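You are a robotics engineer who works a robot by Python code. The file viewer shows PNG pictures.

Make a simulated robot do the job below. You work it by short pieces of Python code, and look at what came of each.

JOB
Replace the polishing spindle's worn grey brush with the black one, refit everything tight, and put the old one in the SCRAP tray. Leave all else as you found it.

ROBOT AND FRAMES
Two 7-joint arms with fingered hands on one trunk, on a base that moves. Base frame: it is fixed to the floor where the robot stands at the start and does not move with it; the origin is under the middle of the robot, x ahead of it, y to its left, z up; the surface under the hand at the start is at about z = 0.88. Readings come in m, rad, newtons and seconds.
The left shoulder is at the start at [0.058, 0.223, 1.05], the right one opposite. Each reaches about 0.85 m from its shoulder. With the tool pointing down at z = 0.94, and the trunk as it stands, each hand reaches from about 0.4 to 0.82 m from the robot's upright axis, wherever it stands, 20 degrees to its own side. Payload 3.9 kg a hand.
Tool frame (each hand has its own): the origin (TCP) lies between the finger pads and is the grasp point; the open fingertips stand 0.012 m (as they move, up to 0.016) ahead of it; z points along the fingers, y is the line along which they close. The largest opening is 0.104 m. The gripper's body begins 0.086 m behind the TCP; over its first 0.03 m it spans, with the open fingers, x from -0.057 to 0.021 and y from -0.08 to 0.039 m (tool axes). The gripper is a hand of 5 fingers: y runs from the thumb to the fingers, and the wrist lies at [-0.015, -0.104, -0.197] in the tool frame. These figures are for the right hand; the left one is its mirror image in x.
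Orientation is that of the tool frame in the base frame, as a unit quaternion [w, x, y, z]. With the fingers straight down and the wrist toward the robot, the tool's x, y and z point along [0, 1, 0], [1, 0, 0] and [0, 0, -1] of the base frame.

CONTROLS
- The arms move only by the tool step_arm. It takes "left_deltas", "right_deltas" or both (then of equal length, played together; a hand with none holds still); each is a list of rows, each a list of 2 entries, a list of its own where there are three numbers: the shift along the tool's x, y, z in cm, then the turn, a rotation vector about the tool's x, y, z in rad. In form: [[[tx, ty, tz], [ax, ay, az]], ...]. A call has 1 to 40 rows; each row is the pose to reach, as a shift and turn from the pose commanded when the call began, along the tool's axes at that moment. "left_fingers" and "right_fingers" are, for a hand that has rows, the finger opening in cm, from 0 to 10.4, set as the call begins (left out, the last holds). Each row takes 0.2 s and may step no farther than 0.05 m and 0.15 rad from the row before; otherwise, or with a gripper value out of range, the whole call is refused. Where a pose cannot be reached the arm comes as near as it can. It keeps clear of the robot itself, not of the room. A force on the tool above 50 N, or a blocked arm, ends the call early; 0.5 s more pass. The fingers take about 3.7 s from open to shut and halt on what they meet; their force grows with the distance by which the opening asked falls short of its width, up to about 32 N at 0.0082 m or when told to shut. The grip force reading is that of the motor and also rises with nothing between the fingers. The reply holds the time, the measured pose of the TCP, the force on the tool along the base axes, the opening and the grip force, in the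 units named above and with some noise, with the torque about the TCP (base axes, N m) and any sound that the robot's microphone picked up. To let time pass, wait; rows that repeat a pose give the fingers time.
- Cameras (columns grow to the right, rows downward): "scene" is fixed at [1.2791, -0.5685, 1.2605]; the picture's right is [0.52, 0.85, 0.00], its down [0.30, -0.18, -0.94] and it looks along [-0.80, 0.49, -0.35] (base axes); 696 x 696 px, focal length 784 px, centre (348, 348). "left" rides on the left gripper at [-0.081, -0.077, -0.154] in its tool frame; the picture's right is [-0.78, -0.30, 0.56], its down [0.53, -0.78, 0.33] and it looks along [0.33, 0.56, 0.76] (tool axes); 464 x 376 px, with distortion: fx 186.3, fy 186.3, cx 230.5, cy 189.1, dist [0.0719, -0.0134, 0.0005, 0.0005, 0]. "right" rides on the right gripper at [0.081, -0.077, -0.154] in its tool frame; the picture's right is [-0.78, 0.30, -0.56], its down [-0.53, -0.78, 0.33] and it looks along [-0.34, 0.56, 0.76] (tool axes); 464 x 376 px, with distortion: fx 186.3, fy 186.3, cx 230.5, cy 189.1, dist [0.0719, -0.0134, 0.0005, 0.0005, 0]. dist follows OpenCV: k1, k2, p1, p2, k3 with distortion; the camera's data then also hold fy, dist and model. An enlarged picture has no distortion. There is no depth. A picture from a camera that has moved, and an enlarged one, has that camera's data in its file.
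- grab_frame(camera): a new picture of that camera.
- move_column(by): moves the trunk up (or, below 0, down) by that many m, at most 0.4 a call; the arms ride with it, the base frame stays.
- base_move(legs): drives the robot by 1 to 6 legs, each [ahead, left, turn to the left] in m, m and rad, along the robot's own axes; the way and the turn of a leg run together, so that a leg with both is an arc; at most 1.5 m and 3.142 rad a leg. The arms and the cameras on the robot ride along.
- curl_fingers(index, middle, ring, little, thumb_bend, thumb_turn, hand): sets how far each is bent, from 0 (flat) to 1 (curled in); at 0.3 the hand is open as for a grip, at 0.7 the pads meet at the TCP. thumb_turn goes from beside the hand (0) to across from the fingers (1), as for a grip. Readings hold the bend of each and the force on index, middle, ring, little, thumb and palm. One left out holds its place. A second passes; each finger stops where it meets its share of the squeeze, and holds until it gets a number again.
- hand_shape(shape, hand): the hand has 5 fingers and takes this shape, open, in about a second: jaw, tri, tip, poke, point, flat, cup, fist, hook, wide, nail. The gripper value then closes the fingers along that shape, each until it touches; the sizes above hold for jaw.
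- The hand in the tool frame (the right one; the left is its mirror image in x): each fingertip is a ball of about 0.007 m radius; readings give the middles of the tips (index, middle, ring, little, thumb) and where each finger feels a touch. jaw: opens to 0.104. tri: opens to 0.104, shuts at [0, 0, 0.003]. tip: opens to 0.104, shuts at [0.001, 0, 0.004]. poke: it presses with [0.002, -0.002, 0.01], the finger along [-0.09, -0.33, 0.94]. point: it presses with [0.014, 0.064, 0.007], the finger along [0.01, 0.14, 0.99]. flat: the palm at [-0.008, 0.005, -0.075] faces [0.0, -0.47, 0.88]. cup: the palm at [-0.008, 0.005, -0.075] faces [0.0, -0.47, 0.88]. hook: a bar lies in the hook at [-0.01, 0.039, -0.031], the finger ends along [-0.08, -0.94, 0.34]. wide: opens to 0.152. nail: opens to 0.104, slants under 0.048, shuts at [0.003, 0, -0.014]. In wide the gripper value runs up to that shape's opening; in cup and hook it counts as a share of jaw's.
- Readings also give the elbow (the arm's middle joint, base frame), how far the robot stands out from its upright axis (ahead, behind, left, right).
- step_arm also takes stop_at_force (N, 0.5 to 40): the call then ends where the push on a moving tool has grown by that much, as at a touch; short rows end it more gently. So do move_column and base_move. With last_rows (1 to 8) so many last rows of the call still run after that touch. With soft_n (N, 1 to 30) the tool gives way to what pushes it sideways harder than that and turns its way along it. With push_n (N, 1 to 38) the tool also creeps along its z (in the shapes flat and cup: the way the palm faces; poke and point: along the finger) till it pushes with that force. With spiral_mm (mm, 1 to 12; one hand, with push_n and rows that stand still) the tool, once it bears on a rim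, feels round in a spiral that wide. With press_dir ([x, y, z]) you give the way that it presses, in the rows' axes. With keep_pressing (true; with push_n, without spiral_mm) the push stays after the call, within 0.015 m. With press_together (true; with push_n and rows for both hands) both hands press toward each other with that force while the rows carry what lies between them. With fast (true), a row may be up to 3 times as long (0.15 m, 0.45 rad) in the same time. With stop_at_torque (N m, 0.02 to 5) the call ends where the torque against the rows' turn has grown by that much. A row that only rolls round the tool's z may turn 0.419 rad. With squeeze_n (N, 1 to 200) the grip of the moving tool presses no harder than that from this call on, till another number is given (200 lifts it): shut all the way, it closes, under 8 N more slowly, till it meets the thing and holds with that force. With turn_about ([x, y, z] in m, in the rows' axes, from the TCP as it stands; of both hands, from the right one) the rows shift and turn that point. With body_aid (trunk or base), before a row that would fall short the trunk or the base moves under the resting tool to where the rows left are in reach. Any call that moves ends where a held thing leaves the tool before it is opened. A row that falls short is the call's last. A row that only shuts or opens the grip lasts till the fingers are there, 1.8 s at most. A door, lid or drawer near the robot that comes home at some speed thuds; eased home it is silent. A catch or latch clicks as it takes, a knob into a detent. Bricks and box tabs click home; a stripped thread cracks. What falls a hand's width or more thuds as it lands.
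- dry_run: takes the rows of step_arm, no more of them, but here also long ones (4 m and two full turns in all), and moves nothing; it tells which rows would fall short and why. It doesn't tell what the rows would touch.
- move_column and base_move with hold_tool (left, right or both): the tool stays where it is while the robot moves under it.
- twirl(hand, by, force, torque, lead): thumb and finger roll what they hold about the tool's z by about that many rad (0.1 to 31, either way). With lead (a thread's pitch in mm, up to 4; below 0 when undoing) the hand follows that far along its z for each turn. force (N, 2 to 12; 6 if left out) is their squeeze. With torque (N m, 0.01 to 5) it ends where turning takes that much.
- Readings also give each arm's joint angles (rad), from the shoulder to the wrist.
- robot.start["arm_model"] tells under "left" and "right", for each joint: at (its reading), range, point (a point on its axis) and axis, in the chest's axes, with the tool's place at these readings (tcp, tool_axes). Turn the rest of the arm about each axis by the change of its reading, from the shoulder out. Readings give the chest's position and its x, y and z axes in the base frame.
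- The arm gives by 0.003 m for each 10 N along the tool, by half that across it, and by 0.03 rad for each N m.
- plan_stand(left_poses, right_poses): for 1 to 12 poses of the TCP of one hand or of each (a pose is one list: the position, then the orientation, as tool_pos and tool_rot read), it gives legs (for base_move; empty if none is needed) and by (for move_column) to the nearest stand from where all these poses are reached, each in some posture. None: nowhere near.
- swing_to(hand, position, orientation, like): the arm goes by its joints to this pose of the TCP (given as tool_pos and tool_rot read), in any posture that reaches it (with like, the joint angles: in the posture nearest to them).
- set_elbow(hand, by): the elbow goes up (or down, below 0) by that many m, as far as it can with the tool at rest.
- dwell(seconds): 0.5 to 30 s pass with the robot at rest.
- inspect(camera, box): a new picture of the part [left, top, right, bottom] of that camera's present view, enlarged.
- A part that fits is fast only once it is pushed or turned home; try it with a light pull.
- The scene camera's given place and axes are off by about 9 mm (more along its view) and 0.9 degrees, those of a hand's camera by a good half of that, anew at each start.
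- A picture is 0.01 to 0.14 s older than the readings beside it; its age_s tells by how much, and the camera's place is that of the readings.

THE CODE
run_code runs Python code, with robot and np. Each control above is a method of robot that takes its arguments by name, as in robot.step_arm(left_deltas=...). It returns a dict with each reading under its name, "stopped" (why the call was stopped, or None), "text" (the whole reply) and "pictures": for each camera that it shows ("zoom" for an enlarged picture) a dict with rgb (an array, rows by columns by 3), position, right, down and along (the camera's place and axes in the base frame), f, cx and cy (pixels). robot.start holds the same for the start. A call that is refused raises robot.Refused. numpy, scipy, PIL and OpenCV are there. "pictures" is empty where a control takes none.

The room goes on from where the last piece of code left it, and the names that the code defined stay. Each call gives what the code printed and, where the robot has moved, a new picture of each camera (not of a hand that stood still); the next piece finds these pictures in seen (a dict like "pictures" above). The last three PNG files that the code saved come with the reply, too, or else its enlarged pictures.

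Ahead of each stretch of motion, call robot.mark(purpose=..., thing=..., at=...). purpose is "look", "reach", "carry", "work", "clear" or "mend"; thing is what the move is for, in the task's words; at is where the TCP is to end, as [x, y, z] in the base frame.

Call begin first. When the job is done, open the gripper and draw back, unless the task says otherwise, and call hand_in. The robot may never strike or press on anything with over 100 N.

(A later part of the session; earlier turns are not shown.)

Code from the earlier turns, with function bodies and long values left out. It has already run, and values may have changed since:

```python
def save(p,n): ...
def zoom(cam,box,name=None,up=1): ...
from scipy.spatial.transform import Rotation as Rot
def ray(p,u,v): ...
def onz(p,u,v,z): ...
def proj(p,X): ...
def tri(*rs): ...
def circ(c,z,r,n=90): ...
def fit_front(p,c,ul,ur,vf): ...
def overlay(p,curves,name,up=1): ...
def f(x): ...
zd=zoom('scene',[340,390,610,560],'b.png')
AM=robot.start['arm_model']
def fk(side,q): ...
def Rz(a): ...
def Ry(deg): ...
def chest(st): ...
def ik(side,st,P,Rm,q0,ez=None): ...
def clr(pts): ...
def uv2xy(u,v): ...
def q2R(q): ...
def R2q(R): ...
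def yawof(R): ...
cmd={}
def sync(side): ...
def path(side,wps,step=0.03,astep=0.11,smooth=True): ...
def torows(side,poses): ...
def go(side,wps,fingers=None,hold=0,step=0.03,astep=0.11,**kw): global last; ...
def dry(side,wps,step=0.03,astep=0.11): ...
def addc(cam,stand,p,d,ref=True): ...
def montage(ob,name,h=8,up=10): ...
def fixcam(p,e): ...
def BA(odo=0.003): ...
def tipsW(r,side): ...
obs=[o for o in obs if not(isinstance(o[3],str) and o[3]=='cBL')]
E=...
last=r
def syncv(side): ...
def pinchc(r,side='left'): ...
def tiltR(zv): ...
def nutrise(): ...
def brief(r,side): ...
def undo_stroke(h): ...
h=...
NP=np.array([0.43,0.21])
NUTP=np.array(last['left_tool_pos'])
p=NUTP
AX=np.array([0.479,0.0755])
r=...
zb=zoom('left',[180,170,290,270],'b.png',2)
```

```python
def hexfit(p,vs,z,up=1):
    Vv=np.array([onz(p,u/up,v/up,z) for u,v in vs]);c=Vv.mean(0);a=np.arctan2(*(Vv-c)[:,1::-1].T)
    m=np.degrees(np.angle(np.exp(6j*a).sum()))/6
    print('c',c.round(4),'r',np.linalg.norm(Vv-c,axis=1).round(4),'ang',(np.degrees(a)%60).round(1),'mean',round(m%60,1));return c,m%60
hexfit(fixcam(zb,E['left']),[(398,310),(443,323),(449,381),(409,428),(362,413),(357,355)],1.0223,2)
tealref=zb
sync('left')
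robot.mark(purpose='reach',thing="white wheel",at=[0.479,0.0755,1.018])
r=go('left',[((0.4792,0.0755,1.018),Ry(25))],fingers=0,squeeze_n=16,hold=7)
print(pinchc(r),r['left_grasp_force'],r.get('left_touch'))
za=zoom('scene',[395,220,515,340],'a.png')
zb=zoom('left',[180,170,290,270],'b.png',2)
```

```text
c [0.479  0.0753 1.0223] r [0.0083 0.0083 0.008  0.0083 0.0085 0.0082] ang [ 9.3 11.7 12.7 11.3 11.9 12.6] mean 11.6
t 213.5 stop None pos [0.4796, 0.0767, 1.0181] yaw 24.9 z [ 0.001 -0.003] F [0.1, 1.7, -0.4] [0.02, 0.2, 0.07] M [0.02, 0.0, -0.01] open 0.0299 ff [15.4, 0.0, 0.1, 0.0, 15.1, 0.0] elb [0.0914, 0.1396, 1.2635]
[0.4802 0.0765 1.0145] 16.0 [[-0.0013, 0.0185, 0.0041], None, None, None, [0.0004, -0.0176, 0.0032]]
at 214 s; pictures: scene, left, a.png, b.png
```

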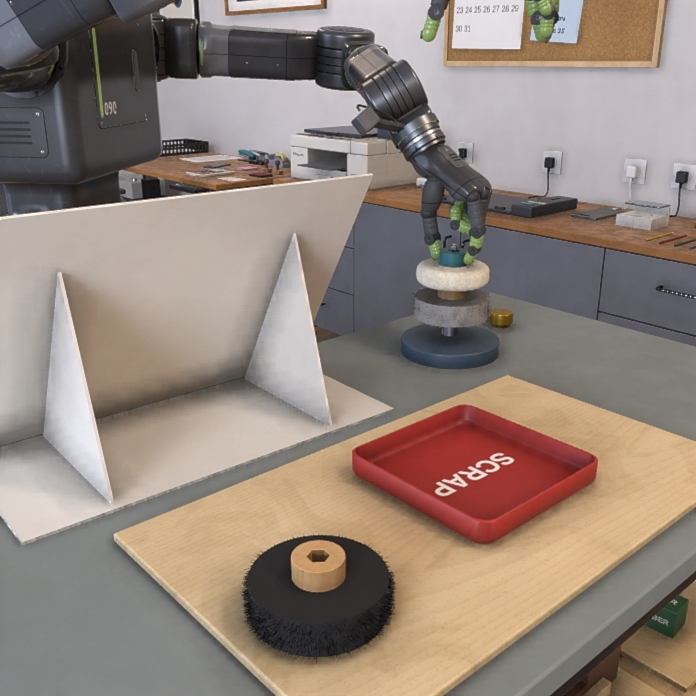

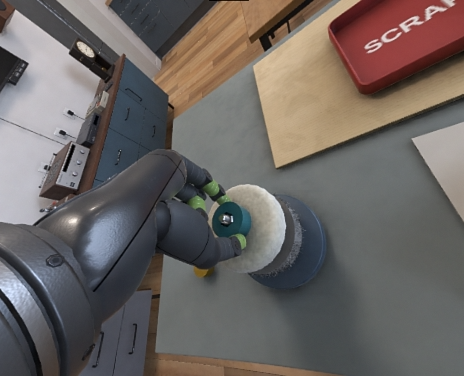

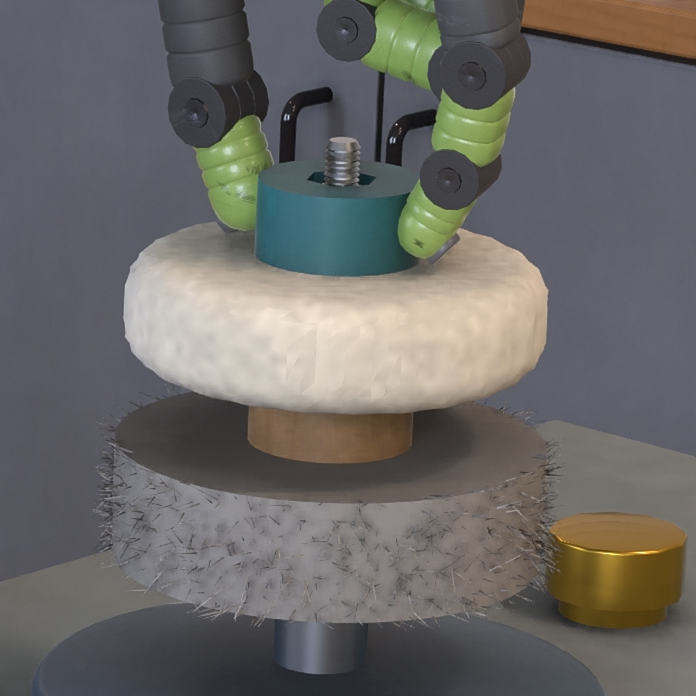

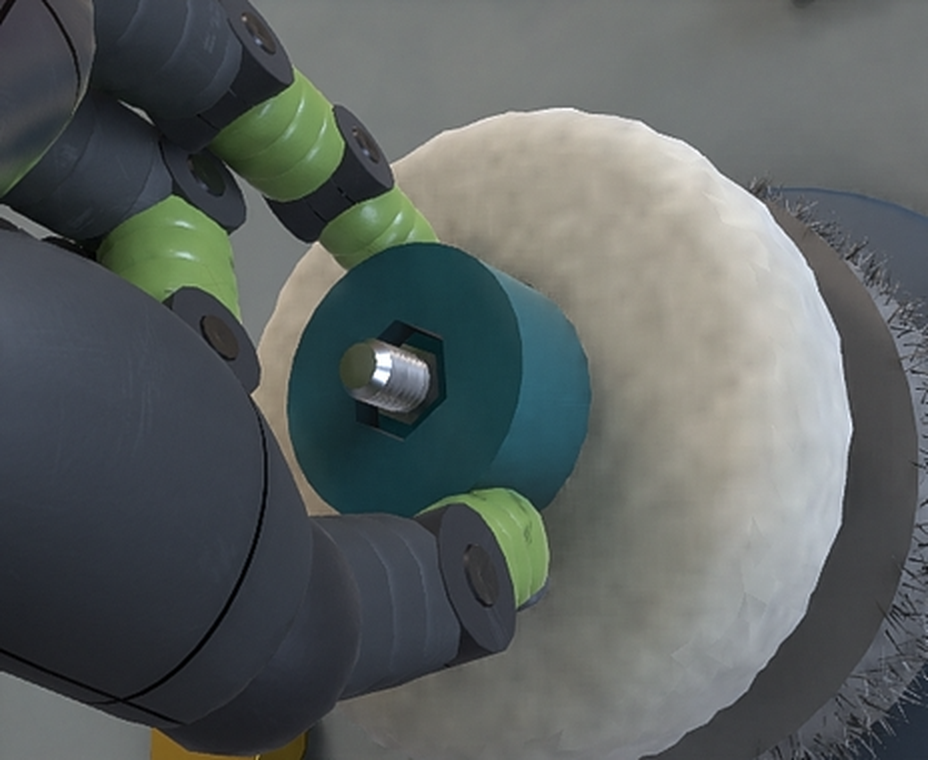

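```python
tealref=zb;WH=dict(pos=np.array(last['left_tool_pos']),cmd=cmd['left'])
robot.mark(purpose='carry',thing="white wheel",at=[0.41,0.27,1.09])
r=go('left',[((0.4790,0.0752,1.08),None,0.005)],stop_at_force=8)
za=zoom('scene',[395,170,535,310],'a.png')
if not r['stopped']:
    r=go('left',[((0.478,0.078,1.094),None,0.008),((0.465,0.115,1.10),Ry(20),0.015),((0.42,0.245,1.09),Ry(2),0.025),((0.41,0.27,1.09),Ry(0),0.012)])
zb=zoom('left',[180,170,290,270],'b.png',2)
zc=zoom('right',[55,210,100,255],'c.png',2)
print(last['right_tool_pos'],last['right_tool_rot'],last['right_joint angles'],last['chest position'])
```

```text
t 216.5 stop None pos [0.4803, 0.0748, 1.0784] yaw 24.9 z [ 0.001 -0.003] F [-0.3, -0.8, -0.8]  M [0.01, -0.03, -0.03] open 0.0288 ff [16.1, 0.1, 0.1, 0.0, 16.0, 0.0] elb [0.0913, 0.1397, 1.2949]
t 219.7 stop None pos [0.4091, 0.2703, 1.0891] yaw 0.3 z [0.007 0.001] F [0.4, 0.4, -1.4]  M [0.01, 0.02, -0.02] open 0.0295 ff [15.8, 0.0, 0.1, 0.0, 15.9, 0.0] elb [0.0183, 0.1636, 1.2653]
[0.5958, 0.009, 1.2865] [0.0, 0.348, 0.938, -0.001] [1.801, 0.606, -1.253, 1.499, -1.916, 1.614, -2.311] [0.0872, -0.3257, 1.2798]
at 220 s; pictures: scene, left, a.png, b.png, c.png
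```

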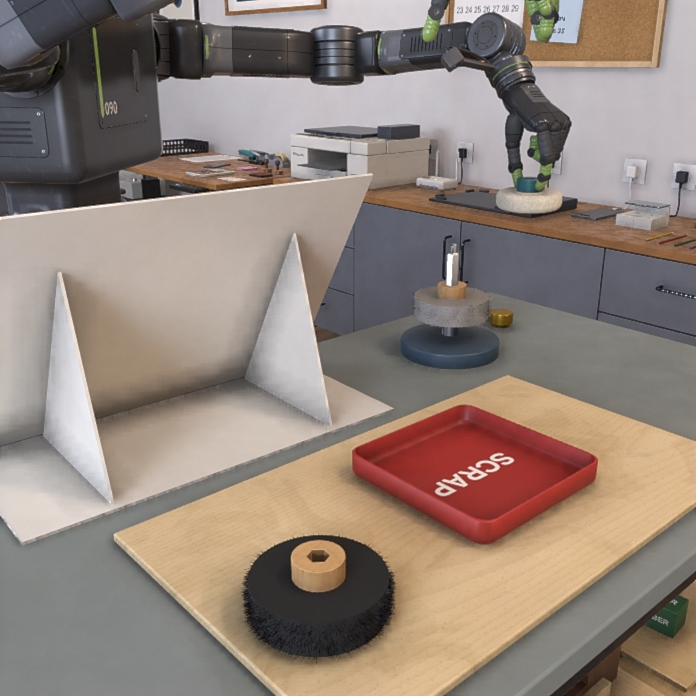

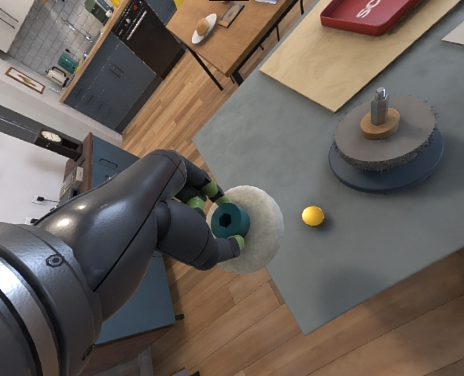

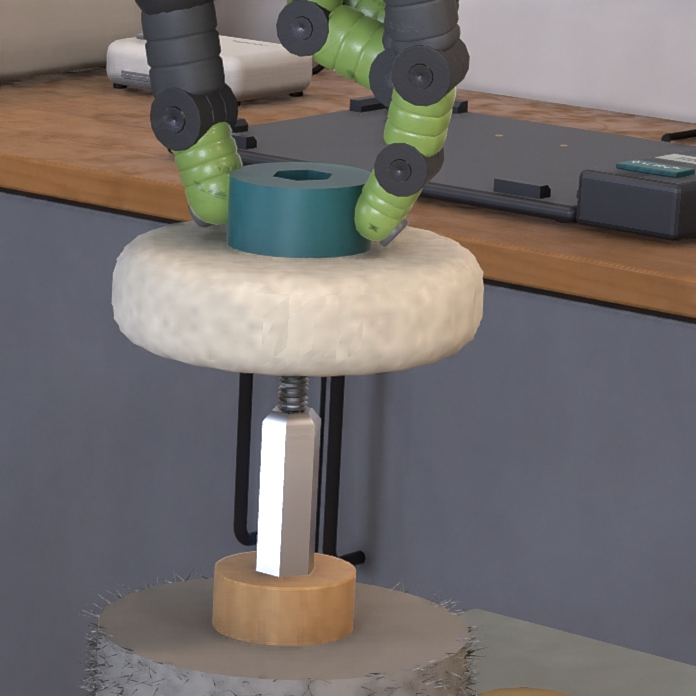

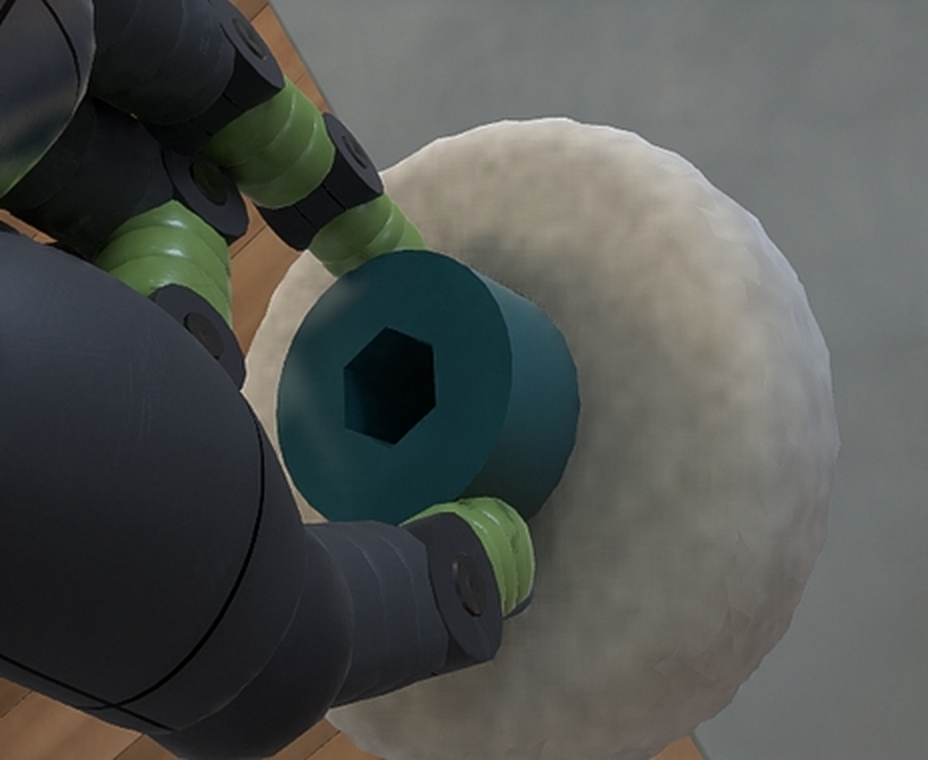

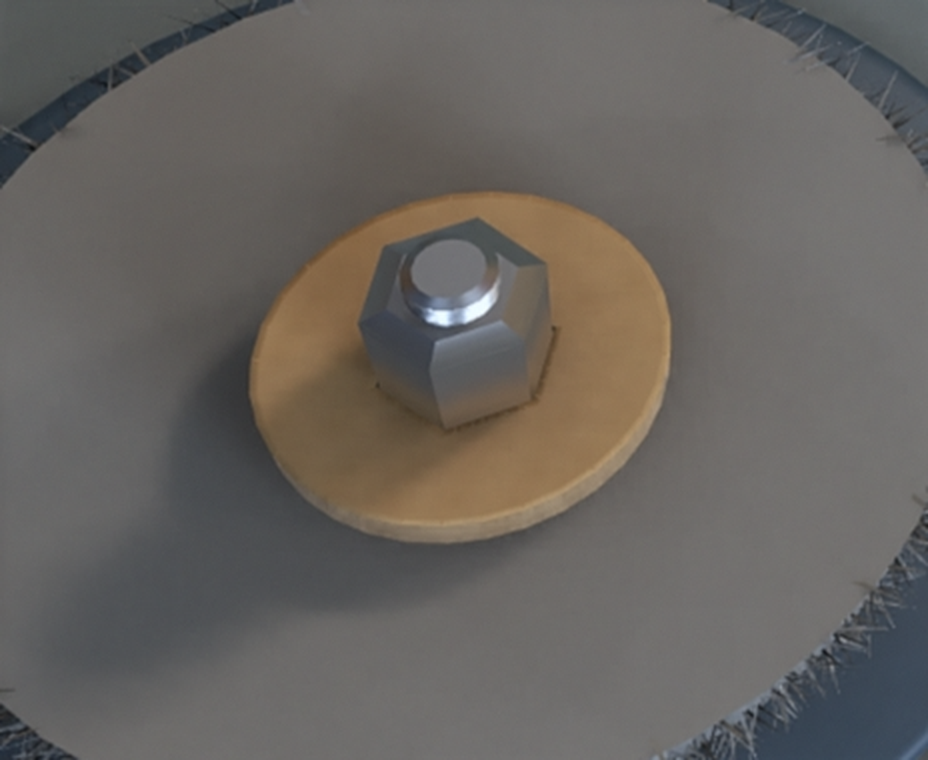

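```python
wheelheld=zb
hexfit(fixcam(zc,E['right']),[(478,218),(547,263),(526,341),(429,368),(360,323),(383,247)],1.015,2)
print(onz(fixcam(zc,E['right']),449/2,268/2,1.032))
ST=(0.1052,-0.307,np.degrees(0.86))
def chest(st=None): return np.array(last['chest position']),np.array(last['chest axes']).T
cardTop=np.linspace([0.559,-0.104,1.146],[0.612,-0.51,1.146],40)
cardAll=np.vstack([cardTop,np.linspace([0.415,-0.125,0.88],[0.559,-0.104,1.146],20)])
def simpath(side,q,poses):
    c,C=chest();rg=np.array(AM[side]['range']);q=np.array(q,float);out=[]
    for P,Rm in poses:
        for it in range(12):
            def err(q):
                p,R,_=fk(side,q);return np.r_[C@p+c-P,Rot.from_matrix(C@R@Rm.T).as_rotvec()]
            e=err(q)
            if np.linalg.norm(e)<1e-4: break
            J=np.stack([(err(q+1e-5*np.eye(7)[i])-e)/1e-5 for i in range(7)],1)
            q=np.clip(q-J.T@np.linalg.solve(J@J.T+1e-5*np.eye(6),e),rg[:,0],rg[:,1])
        pts=fk(side,q)[2]@C.T+c;out.append((q.copy(),pts[3],clr(pts),np.linalg.norm(e)))
    return out
sync('right')
legs=dict(grey=[((*AX,1.08),Ry(35)),((*AX,0.9735),Ry(35))],up=[((*AX,1.09),Ry(35))],
  tray=[((0.62,0.07,1.12),Ry(35)),((0.773,-0.05,1.09),Ry(45)),((0.773,-0.123,1.02),Ry(50)),((0.773,-0.123,0.932),Ry(50))],
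  black=[((0.773,-0.123,0.97),Ry(50)),((0.869,-0.347,0.97),Ry(27)),((0.869,-0.347,0.928),Ry(27))])
for ez in (None,1.42):
    q=np.array(last['right_joint angles']);sync('right')
    if ez: q=ik('right',ST,*cmd['right'],q,ez)[0]
    for n,w in legs.items():
        ps=path('right',w);o=simpath('right',q,ps);q=o[-1][0];cmd['right']=tuple(ps[-1])
        print(ez,n,q.round(2),o[-1][1].round(3),'minclr',round(min(x[2] for x in o),3),round(max(x[3] for x in o),4))
sync('right')
```

```text
c [0.4801 0.0777 1.015 ] r [0.008  0.0081 0.0083 0.0079 0.008  0.0081] ang [10.5 10.8 10.1  9.3 10.3 11.1] mean 10.3
[0.48002945 0.07727036 1.032     ]
None grey [ 1.34  0.31 -1.6   1.57 -2.44  1.46 -1.55] [ 0.545 -0.262  1.207] minclr 0.07 0.0
None up [ 1.52  0.33 -1.48  1.63 -2.26  1.62 -1.64] [ 0.552 -0.259  1.266] minclr 0.081 0.0
None tray [ 1.18  1.   -1.46  1.36 -2.05  0.72 -2.62] [ 0.599 -0.48   1.209] minclr 0.052 0.0
None black [ 1.09  1.37 -1.48  1.3  -1.91  0.58 -2.59] [ 0.571 -0.591  1.242] minclr 0.061 0.0
1.42 grey [ 1.65  0.24 -2.03  1.57 -2.18  1.21 -1.32] [ 0.536 -0.237  1.297] minclr 0.126 0.0
1.42 up [ 1.85  0.29 -1.91  1.63 -1.98  1.32 -1.46] [ 0.539 -0.257  1.362] minclr 0.142 0.0
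1.42 tray [ 1.53  0.97 -2.01  1.36 -1.92  0.53 -2.48] [ 0.608 -0.462  1.263] minclr 0.087 0.0
1.42 black [ 1.55  1.35 -2.07  1.3  -1.83  0.48 -2.53] [ 0.579 -0.581  1.268] minclr 0.081 0.0
at 220 s; pictures: none, as the robot has not moved
```

```python
def armclr(r=None):
    r=r or last;c,C=np.array(r['chest position']),np.array(r['chest axes']).T
    return round(clr(fk('right',r['right_joint angles'])[2]@C.T+c),3),r['right_joint angles']
robot.mark(purpose='reach',thing="worn grey brush",at=[0.479,0.0755,0.9735])
last=robot.set_elbow(hand='right',by=0.12);brief(last,'right');print(armclr())
last=robot.hand_shape(shape='tri',hand='right');print(last['right_fingertips'])
sync('right')
g=np.array([*AX,0])+Ry(35)@[0.001,0,0]
r=go('right',[((0.50,0.064,1.13),Ry(38)),((g[0],g[1],1.08),Ry(35),0.02),((g[0],g[1],1.05),Ry(35),0.015)],fingers=5.6,step=0.025)
print(armclr(),r['right_fingertips'],r['chest position'])
za=zoom('scene',[395,200,515,320],'a.png')
zb=zoom('right',[150,160,300,290],'b.png',2)
```

```text
t 221.3 stop None pos [0.5962, 0.0083, 1.2892] yaw 49.3 z [0. 0.] F [-0.4, -0.7, -0.1]  M [-0.01, 0.01, -0.02] open 0.1036 ff [0.0, 0.0, 0.0, 0.0, 0.0, 0.0] elb [0.5409, -0.3845, 1.4687]
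(np.float64(0.293), [2.318, 0.567, -2.047, 1.492, -1.445, 1.157, -2.262])
[[0.0095, 0.0583, 0.0036], [-0.0088, 0.0592, 0.0035], [-0.0247, -0.0078, -0.0495], [-0.0376, -0.0091, -0.0563], [-0.0002, -0.0588, 0.002]]
t 226.0 stop None pos [0.4769, 0.0761, 1.0477] yaw 34.9 z [ 0.004 -0.005] F [0.3, 0.7, -0.4]  M [0.01, -0.03, 0.02] open 0.0551 ff [0.0, 0.0, 0.0, 0.0, 0.0, 0.0] elb [0.5237, -0.2441, 1.3679]
(np.float64(0.186), [1.878, 0.229, -2.073, 1.627, -1.97, 1.201, -1.354]) [[0.0087, 0.0344, 0.0042], [-0.0087, 0.0349, 0.0044], [-0.0251, -0.0073, -0.0554], [-0.0368, -0.008, -0.0614], [0.0005, -0.036, 0.0024]] [0.0859, -0.326, 1.2793]
at 226 s; pictures: scene, right, a.png, b.png
```

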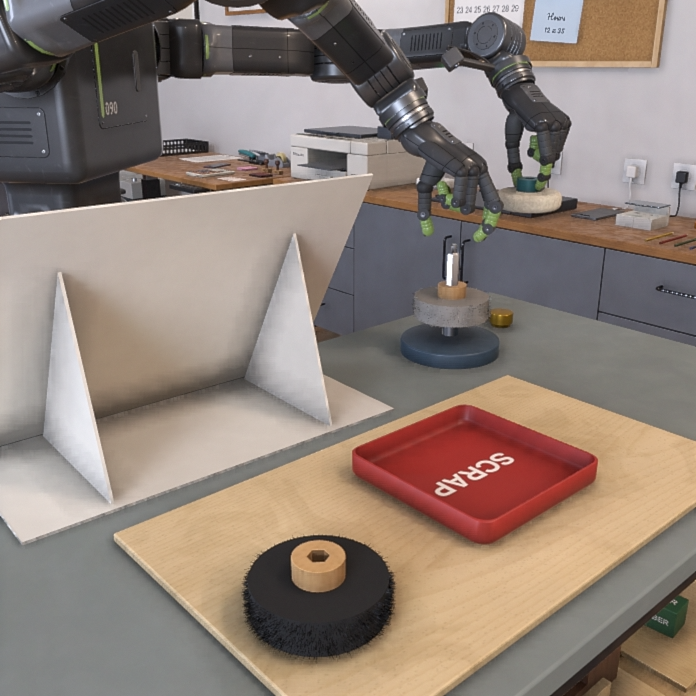

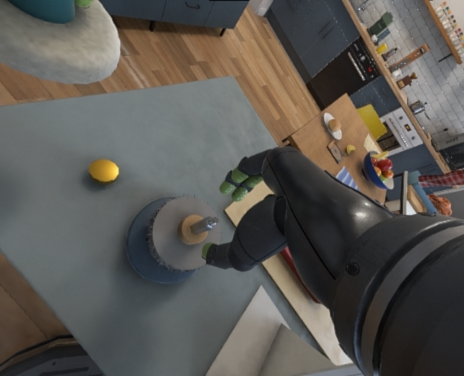

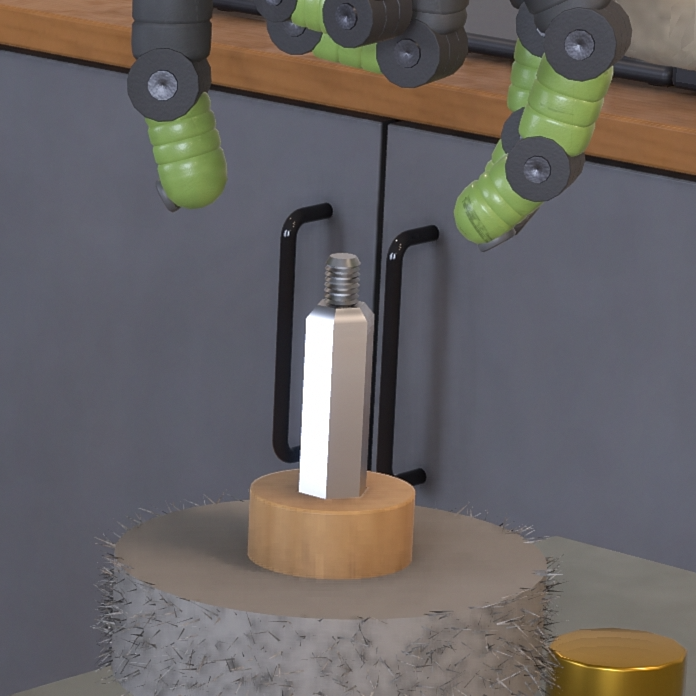

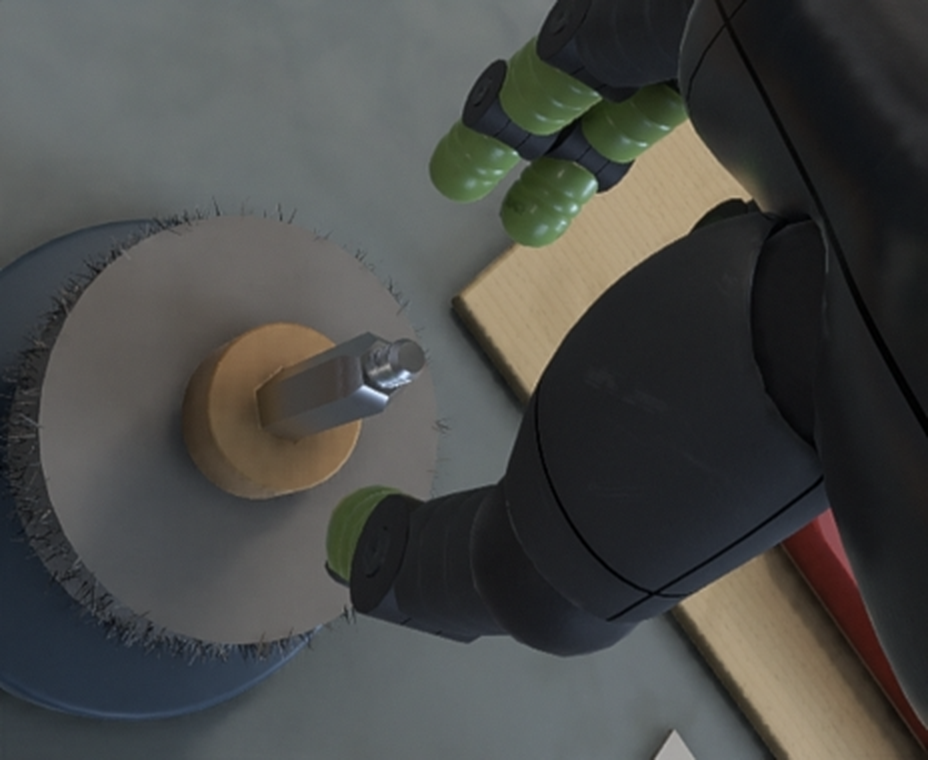

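```python
T=tipsW(last,'right');pf=fixcam(zb,E['right']);sf=fixcam(za,E['scene'])
print(proj(pf,T[[0,1,4]])*2, proj(sf,T[[0,1,4]]))
print(tri(ray(pf,409/2,356/2),ray(sf,344,256)),tri(ray(pf,287/2,405/2),ray(sf,332,490)))
```

```text
[[463.98701538 188.11868786]
 [532.38853315 233.30249826]
 [371.06140697 558.80364147]] [[500.30763506 206.75615319]
 [481.89890251 222.4618762 ]
 [192.10961665 180.26112949]]
(array([0.47841194, 0.07812644, 1.03133872]), [np.float64(0.0015590167304647266), np.float64(0.001559016730464876)]) (array([0.47884096, 0.07756912, 0.97624752]), [np.float64(0.0016959752890269137), np.float64(0.0016959752890267864)])
at 226 s; pictures: none, as the robot has not moved
```

```python
obs+=[['right',1,zb,T[0],463/2,168/2,1.5],['right',1,zb,T[1],535/2,212/2,1.5],['right',1,zb,np.array([0.479,0.0755,1.032]),409/2,356/2,1.5],['right',1,zb,'bNL',457/2,297/2,1.2],['right',1,zb,'fL',674/2,730/2,1.2],
      ['scene',1,za,np.array([0.479,0.0755,1.032]),344,256,2],['scene',1,za,T[4],194,176,3],['scene',1,za,T[1],484,214,3],['right',1,zc,np.array([0.479,0.0755,1.032]),449/2,268/2,4]]
(E,od,X),s=BA(0.008);print('cost',round(2*s.cost,1),len(s.fun)-len(s.x),'odo',od.round(4))
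for k in E: print(k,E[k].round(4))
for k in X: print(k,X[k].round(4))
sync('right')
r=go('right',[((*AX,1.03),Ry(35),0.01),((*AX,0.985),Ry(35),0.012),((*AX,0.974),Ry(35),0.006)],hold=1)
print(armclr())
za=zoom('scene',[395,220,515,340],'a.png')
zb=zoom('right',[150,160,300,290],'b.png',2)
```

```text
cost 82.5 80 odo [ 0.0009  0.0014 -0.0039]
scene [-0.0049  0.0035 -0.0046  0.0041 -0.0008 -0.0002]
left [ 0.0029  0.0034 -0.0067  0.0009 -0.0047 -0.0004]
right [ 0.0053  0.0068 -0.0075  0.0008  0.0104 -0.0007]
bFL [0.8965 0.1256 0.8869]
bNL [0.6014 0.0722 0.8863]
cTL [ 0.5576 -0.1061  1.1443]
cap [0.4779 0.0752 1.0436]
fL [ 0.6014 -0.1005  0.8815]
hub [ 0.8692 -0.3503  0.931 ]
tFL [0.877  0.4287 0.8724]
tNL [0.2832 0.3161 0.8843]
t 228.1 stop None pos [0.4796, 0.0753, 0.9763] yaw 35.5 z [0.002 0.004] F [0.1, 1.0, -0.2]  M [0.01, -0.02, -0.03] open 0.0551 ff [0.0, 0.0, 0.1, 0.0, 0.0, 0.0] elb [0.5309, -0.2365, 1.3137]
(np.float64(0.134), [1.702, 0.227, -2.086, 1.583, -2.149, 1.168, -1.29])
at 228 s; pictures: scene, right, a.png, b.png
```

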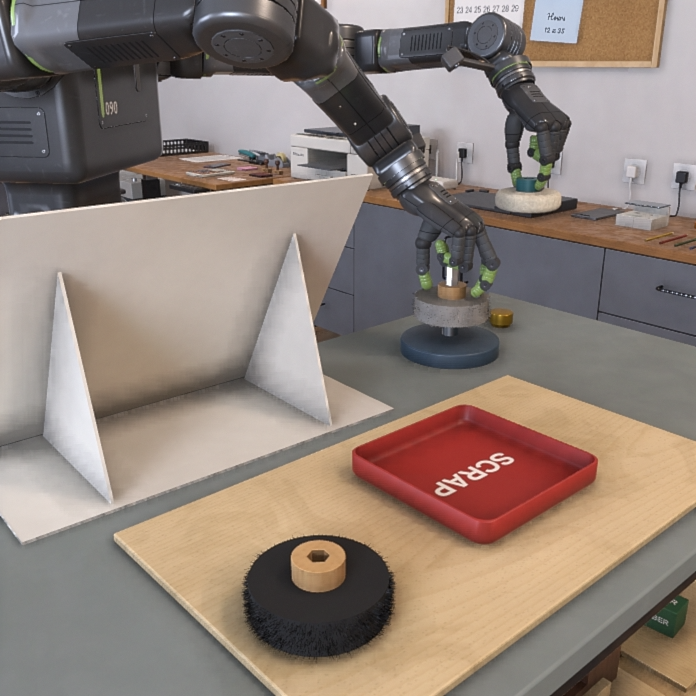

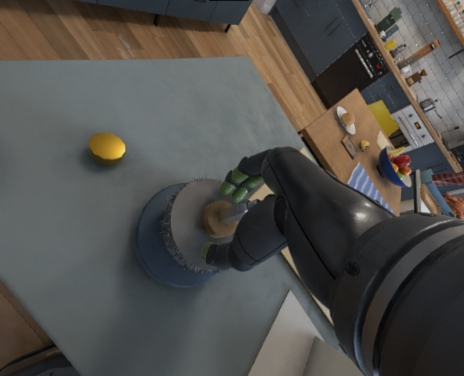

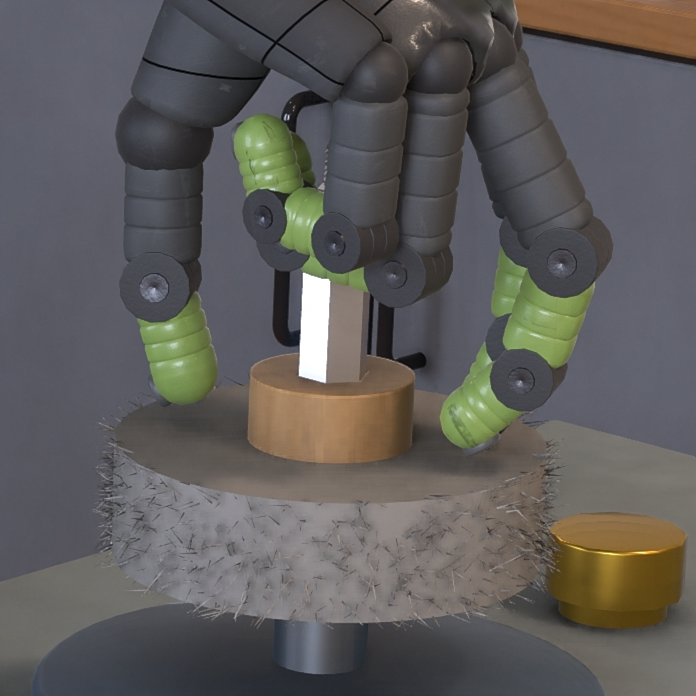

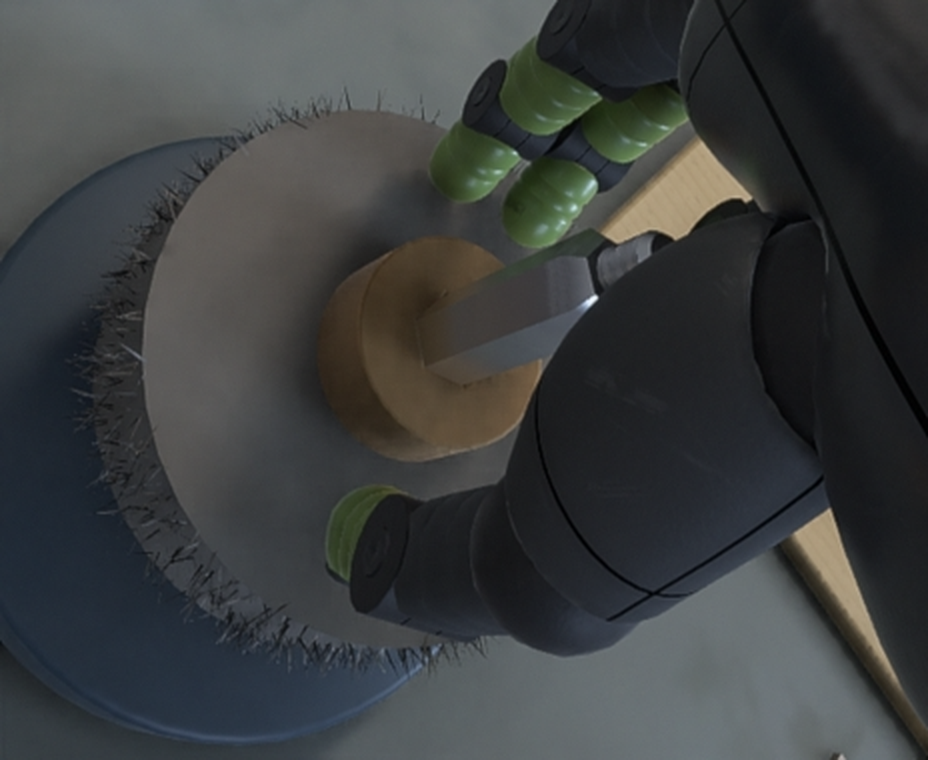

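```python
sync('right')
r=go('right',[((*AX,0.9738),Ry(35))],fingers=0,squeeze_n=16,hold=8)
print(r['right_grasp_force'],r.get('right_touch'),r['right_fingertips'])
GR=dict(pos=np.array(r['right_tool_pos']),R=q2R(r['right_tool_rot']))
greyref=zoom('right',[185,180,265,260],'b.png',2)
if r['right_grasp_force']>10:
    robot.mark(purpose='carry',thing="worn grey brush",at=[0.773,-0.125,0.931])
    r=go('right',[((*AX,1.082),None,0.005)],stop_at_force=8)
za=zoom('scene',[395,170,535,310],'a.png')
greyref2=zoom('right',[185,180,265,260],'c.png',2)
print(armclr())
Sf=fixcam(zd,E['scene'])
TC=np.array([onz(Sf,*uv,0.908) for uv in [(322,166),(31,290),(376,470),(664,308)]]);print(TC,TC.mean(0))
```

```text
t 230.3 stop None pos [0.4787, 0.0752, 0.9728] yaw 34.8 z [0. 0.] F [0.1, 0.5, 0.1] [0.42, 0.43, 0.0] M [-0.01, -0.01, 0.01] open 0.029 ff [8.2, 7.5, 0.1, 0.0, 14.3, 0.1] elb [0.534, -0.2382, 1.3121]
15.7 [[0.0074, 0.0148, 0.0041], [-0.0081, 0.0167, 0.0038], None, None, [-0.0008, -0.0193, 0.0024]] [[0.0085, 0.0196, 0.0043], [-0.0084, 0.021, 0.0034], [-0.0254, -0.0073, -0.0631], [-0.0357, -0.0079, -0.0682], [0.0008, -0.0244, 0.003]]
t 235.3 stop None pos [0.4784, 0.0751, 1.0805] yaw 34.8 z [0. 0.] F [-1.1, -0.2, -0.3]  M [0.01, -0.03, -0.03] open 0.0285 ff [7.8, 7.2, 0.0, 0.1, 14.6, 0.0] elb [0.5329, -0.2571, 1.3702]
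(np.float64(0.2), [1.881, 0.272, -1.974, 1.637, -1.96, 1.278, -1.417])
[[ 0.67997938 -0.06249712  0.908     ]
 [ 0.71153922 -0.22590363  0.908     ]
 [ 0.8706287  -0.19621307  0.908     ]
 [ 0.84281627 -0.0362592   0.908     ]] [ 0.77624089 -0.13021825  0.908     ]
at 235 s; pictures: scene, right, b.png, a.png, c.png
```

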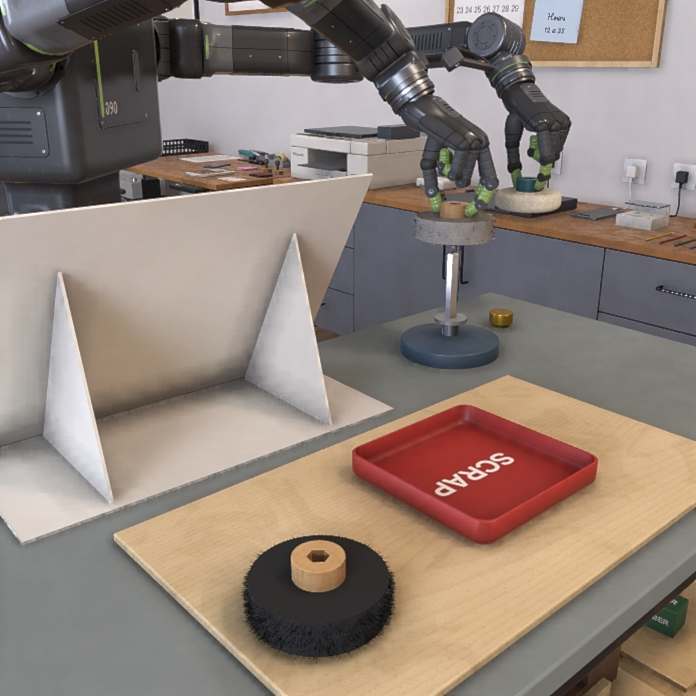

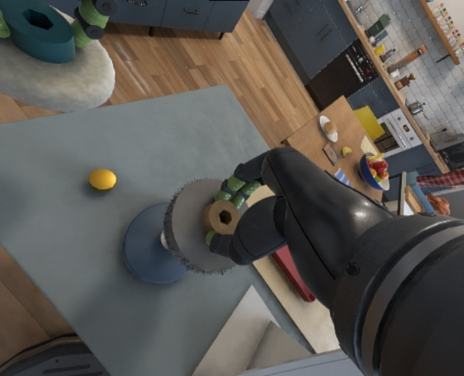

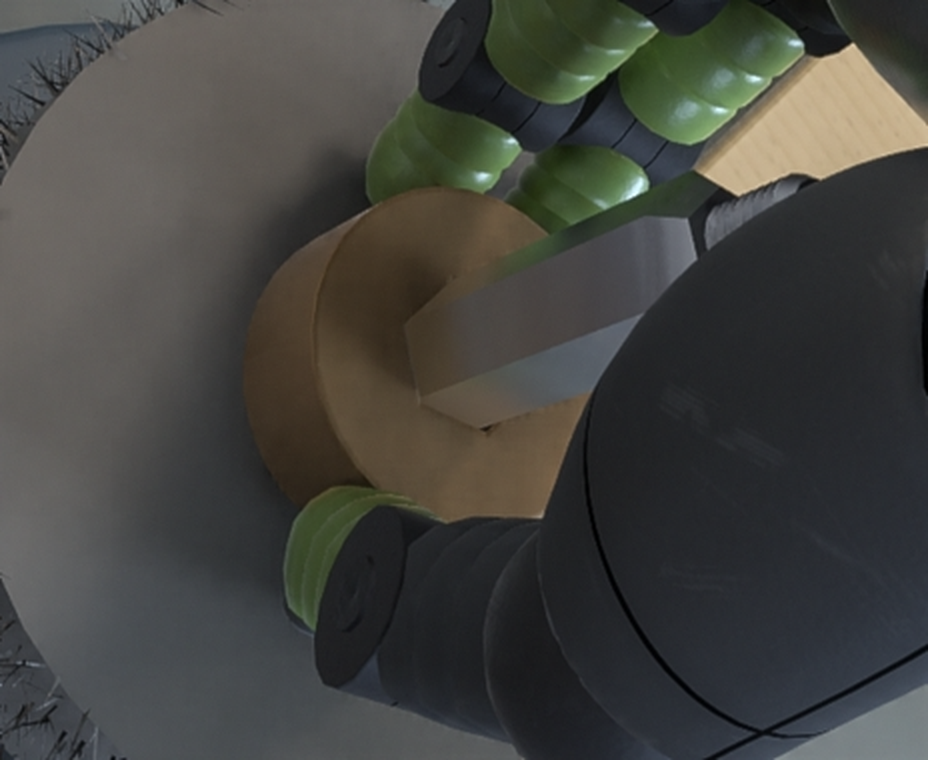

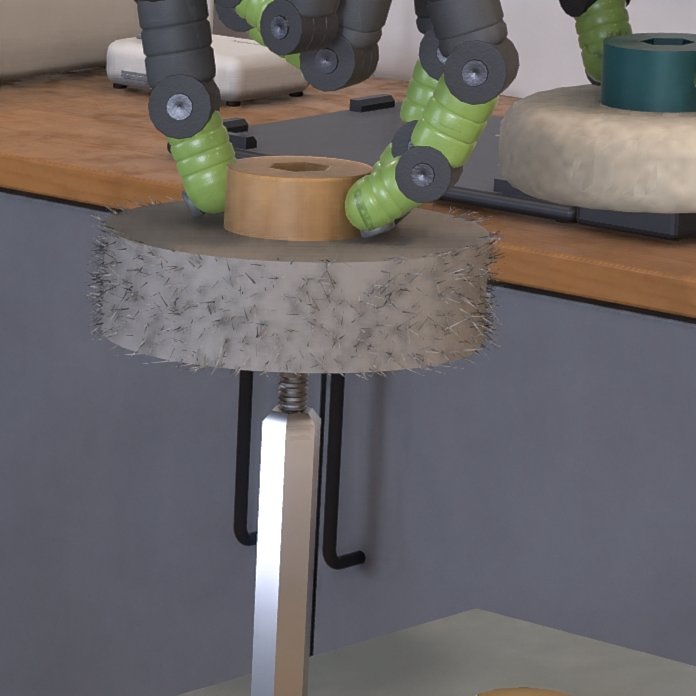

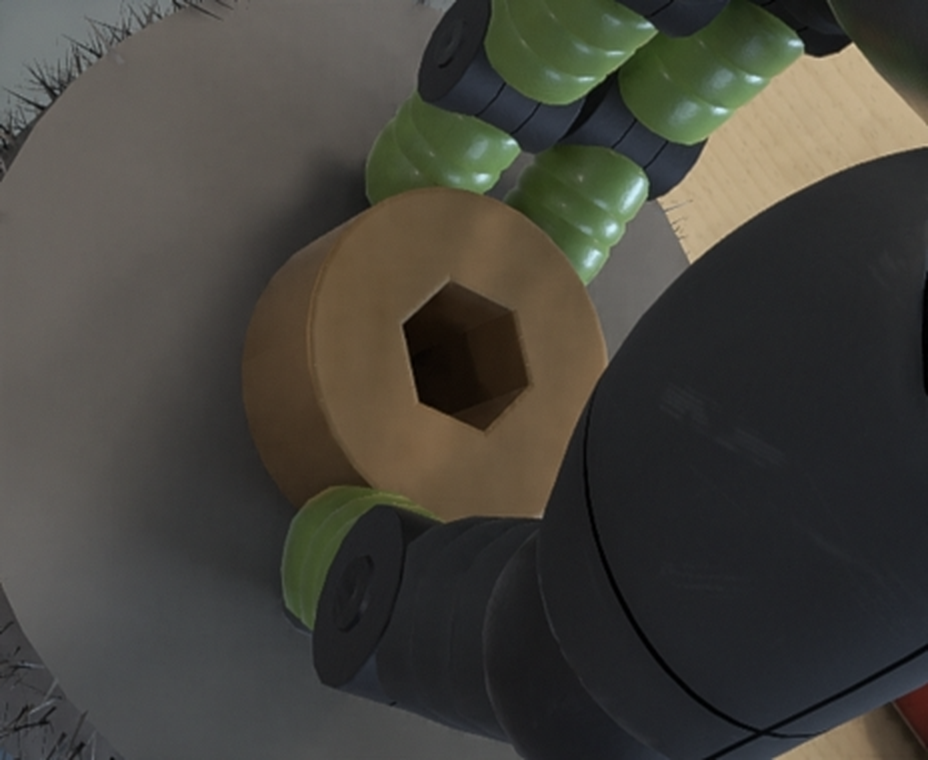

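```python
def intool(p,r,side):
    R=q2R(r[side+'_tool_rot']);P=np.array(r[side+'_tool_pos']);q=dict(p)
    q['position']=R.T@(p['position']-P)
    for k in ('right','down','along'): q[k]=R.T@p[k]
    return q
CAMR=intool(greyref2,last,'right')
def hexhand(vs,z=-0.0042):
    return hexfit(fixcam(CAMR,E['right']),vs,z,2)
gc,ga=hexhand([(450,279),(515,310),(530,384),(485,432),(418,402),(402,325)])
def handclr(ps):
    m=[9,9]
    for P,R in ps:
        cam=P+R@[0.081,-0.077,-0.154];ax=P+np.linspace([0,0,-0.03],[-0.015,-0.104,-0.197],10)@R.T
        m[0]=min(m[0],np.linalg.norm(cardAll-cam,axis=1).min());m[1]=min(m[1],np.linalg.norm(ax[:,None]-cardAll[None],axis=2).min())
    return np.round(m,3)
def sim(legs):
    keep=cmd['right'];q=np.array(last['right_joint angles'])
    for n,w in legs.items():
        ps=path('right',w);o=simpath('right',q,ps);q=o[-1][0];cmd['right']=tuple(ps[-1])
        print(n,len(ps),q.round(2),o[-1][1].round(3),'minclr',round(min(x[2] for x in o),3),round(max(x[3] for x in o),4),'cam,hand',handclr(ps))
    cmd['right']=keep
TP=np.array([0.778,-0.128]);BP=np.array([0.8692,-0.3495])
totray=[((0.482,0.075,1.10),Ry(35),0.01),((0.53,0.065,1.13),Ry(36),0.02),((0.68,0.0,1.125),Ry(42)),((0.76,-0.085,1.07),Ry(48)),((*TP,1.0),Ry(50),0.02)]
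for yb in (29,50):
  sim(dict(t1=totray,t2=[((*TP,0.93),Ry(50))],b1=[((*TP,0.975),Ry(50)),((*BP,0.975),Ry(yb))],b2=[((*BP,0.927),Ry(yb))]))
dry('right',totray+[((*TP,0.93),Ry(50))]);
```

```text
c [-0.0007 -0.002  -0.0042] r [0.0084 0.0086 0.0084 0.0083 0.0085 0.0084] ang [53.1 55.1 53.2 53.3 54.8 52.7] mean 53.7
t1 21 [ 1.71  1.02 -2.05  1.42 -1.79  0.64 -2.58] [ 0.606 -0.479  1.297] minclr 0.124 0.0 cam,hand [0.103 0.129]
t2 3 [ 1.57  0.96 -2.08  1.34 -1.87  0.49 -2.5 ] [ 0.607 -0.459  1.269] minclr 0.09 0.0 cam,hand [0.104 0.148]
b1 10 [ 1.71  1.4  -2.1   1.35 -1.75  0.59 -2.68] [ 0.57  -0.597  1.28 ] minclr 0.1 0.0 cam,hand [0.104 0.148]
b2 2 [ 1.6   1.34 -2.15  1.28 -1.74  0.44 -2.63] [ 0.579 -0.579  1.272] minclr 0.083 0.0 cam,hand [0.179 0.185]
t1 21 [ 1.71  1.02 -2.05  1.42 -1.79  0.64 -2.58] [ 0.606 -0.479  1.297] minclr 0.124 0.0 cam,hand [0.103 0.129]
t2 3 [ 1.57  0.96 -2.08  1.34 -1.87  0.49 -2.5 ] [ 0.607 -0.459  1.269] minclr 0.09 0.0 cam,hand [0.104 0.148]
b1 10 [ 1.15  1.39 -1.41  1.16 -1.31  0.7  -3.  ] [ 0.57  -0.595  1.251] minclr 0.095 0.5154 cam,hand [0.104 0.148]
b2 2 [ 0.68  1.28 -0.87  1.08 -1.43  0.71 -3.  ] [ 0.566 -0.586  1.204] minclr 0.056 0.5637 cam,hand [0.169 0.209]
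every row is in reach
right fingertips at the last pose, as now bent (base frame): [[0.782, -0.109, 0.923], [0.796, -0.12, 0.923], [0.792, -0.15, 0.993], [0.801, -0.157, 0.998], [0.76, -0.148, 0.925]]
at 235 s; pictures: scene
```

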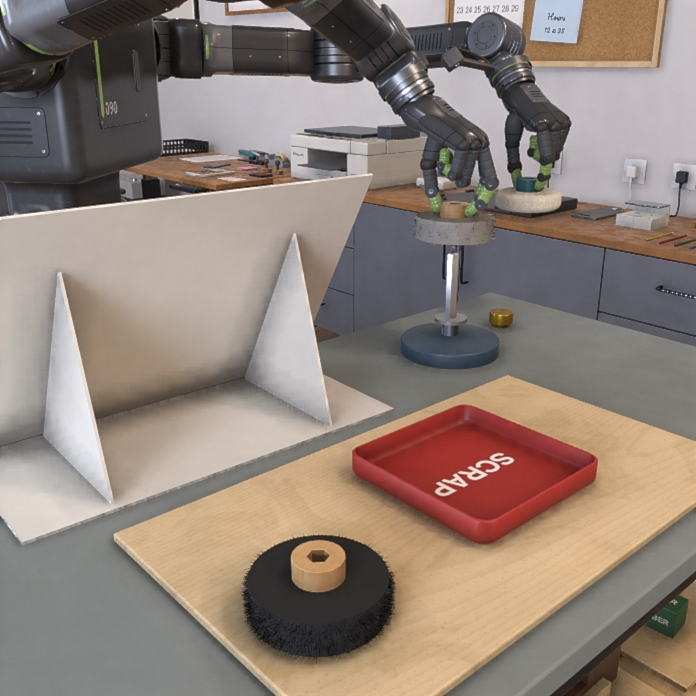

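```python
robot.mark(purpose='carry',thing="worn grey brush",at=[0.778,-0.128,0.93])
totray=[((0.482,0.075,1.10),Ry(35),0.01),((0.53,0.07,1.13),Ry(36),0.02),((0.68,0.01,1.125),Ry(41)),((0.762,-0.08,1.07),Ry(45)),((*TP,0.99),Ry(46),0.02)]
r=go('right',totray)
print(armclr(),r['chest position'],r['left_tool_pos'])
sim(dict(t2=[((*TP,0.93),Ry(46))]))
za=zoom('scene',[200,0,640,440],'a.png')
```

```text
t 240.4 stop None pos [0.7752, -0.1281, 0.9874] yaw 45.8 z [-0.01  -0.003] F [-1.0, 0.6, -2.2]  M [-0.02, 0.0, -0.03] open 0.0286 ff [7.7, 6.9, 0.0, 0.0, 14.4, 0.0] elb [0.607, -0.479, 1.2932]
(np.float64(0.118), [1.7, 1.019, -2.059, 1.454, -1.894, 0.661, -2.405]) [0.0887, -0.3271, 1.2792] [0.4094, 0.2691, 1.0895]
t2 2 [ 1.57  0.96 -2.08  1.37 -1.98  0.53 -2.33] [ 0.61  -0.459  1.269] minclr 0.089 0.0 cam,hand [0.108 0.143]
at 240 s; pictures: scene, right, a.png
```

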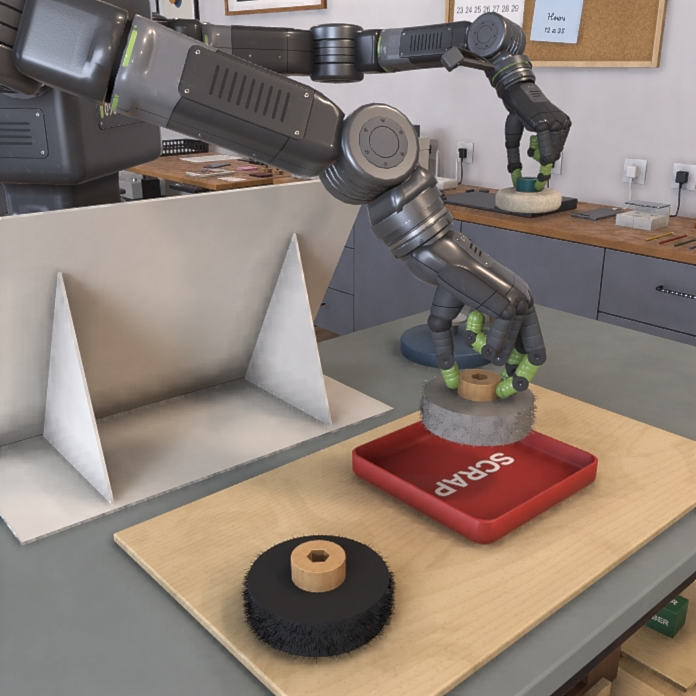

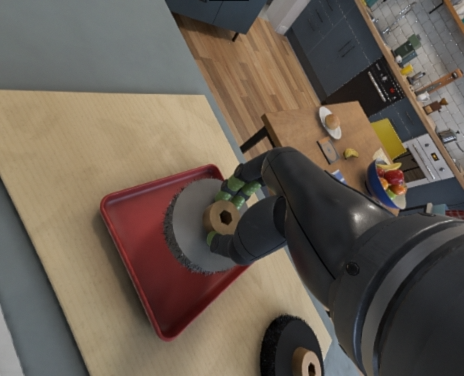

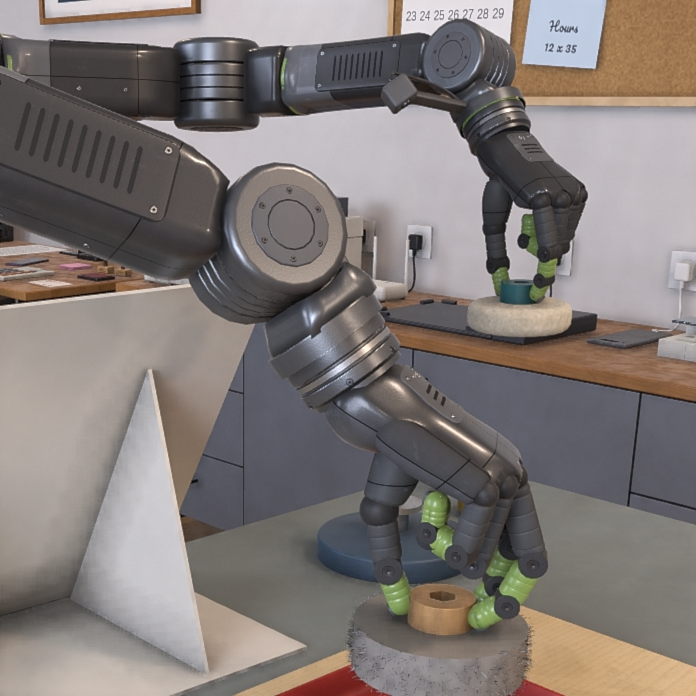

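```python
sync('right')
r=go('right',[((*TP,0.955),Ry(46),0.016),((*TP,0.938),Ry(46),0.008)])
if not r['stopped']: r=go('right',[((*TP,0.922),None,0.0015)],stop_at_force=3)
print(armclr())
za=zoom('scene',[340,330,610,560],'a.png')
```

```text
t 242.0 stop None pos [0.7789, -0.1283, 0.937] yaw 45.8 z [0.001 0.002] F [0.8, -0.1, -1.0]  M [-0.03, 0.0, -0.02] open 0.0286 ff [7.6, 6.9, 0.0, 0.0, 14.4, 0.0] elb [0.6085, -0.4636, 1.2752]
t 243.8 stop stopped in row 6 (right hand): the force on the tool changed by as much as was asked; the commanded pose now lies on the row's line, as far along as the tool got pos [0.7786, -0.1279, 0.9353] yaw 45.8 z [0.001 0.002] F [0.0, -0.5, -1.3]  M [0.01, -0.03, -0.01] open 0.0284 ff [7.8, 7.0, 0.0, 0.0, 14.7, 0.0] elb [0.6064, -0.4649, 1.2718]
    stopped in row 6 (right hand) : the force on the tool changed by as much as was asked; the commanded pose now lies on the row's line, as far along as the tool got
(np.float64(0.091), [1.578, 0.977, -2.063, 1.382, -1.984, 0.553, -2.332])
at 244 s; pictures: scene, right, a.png
```

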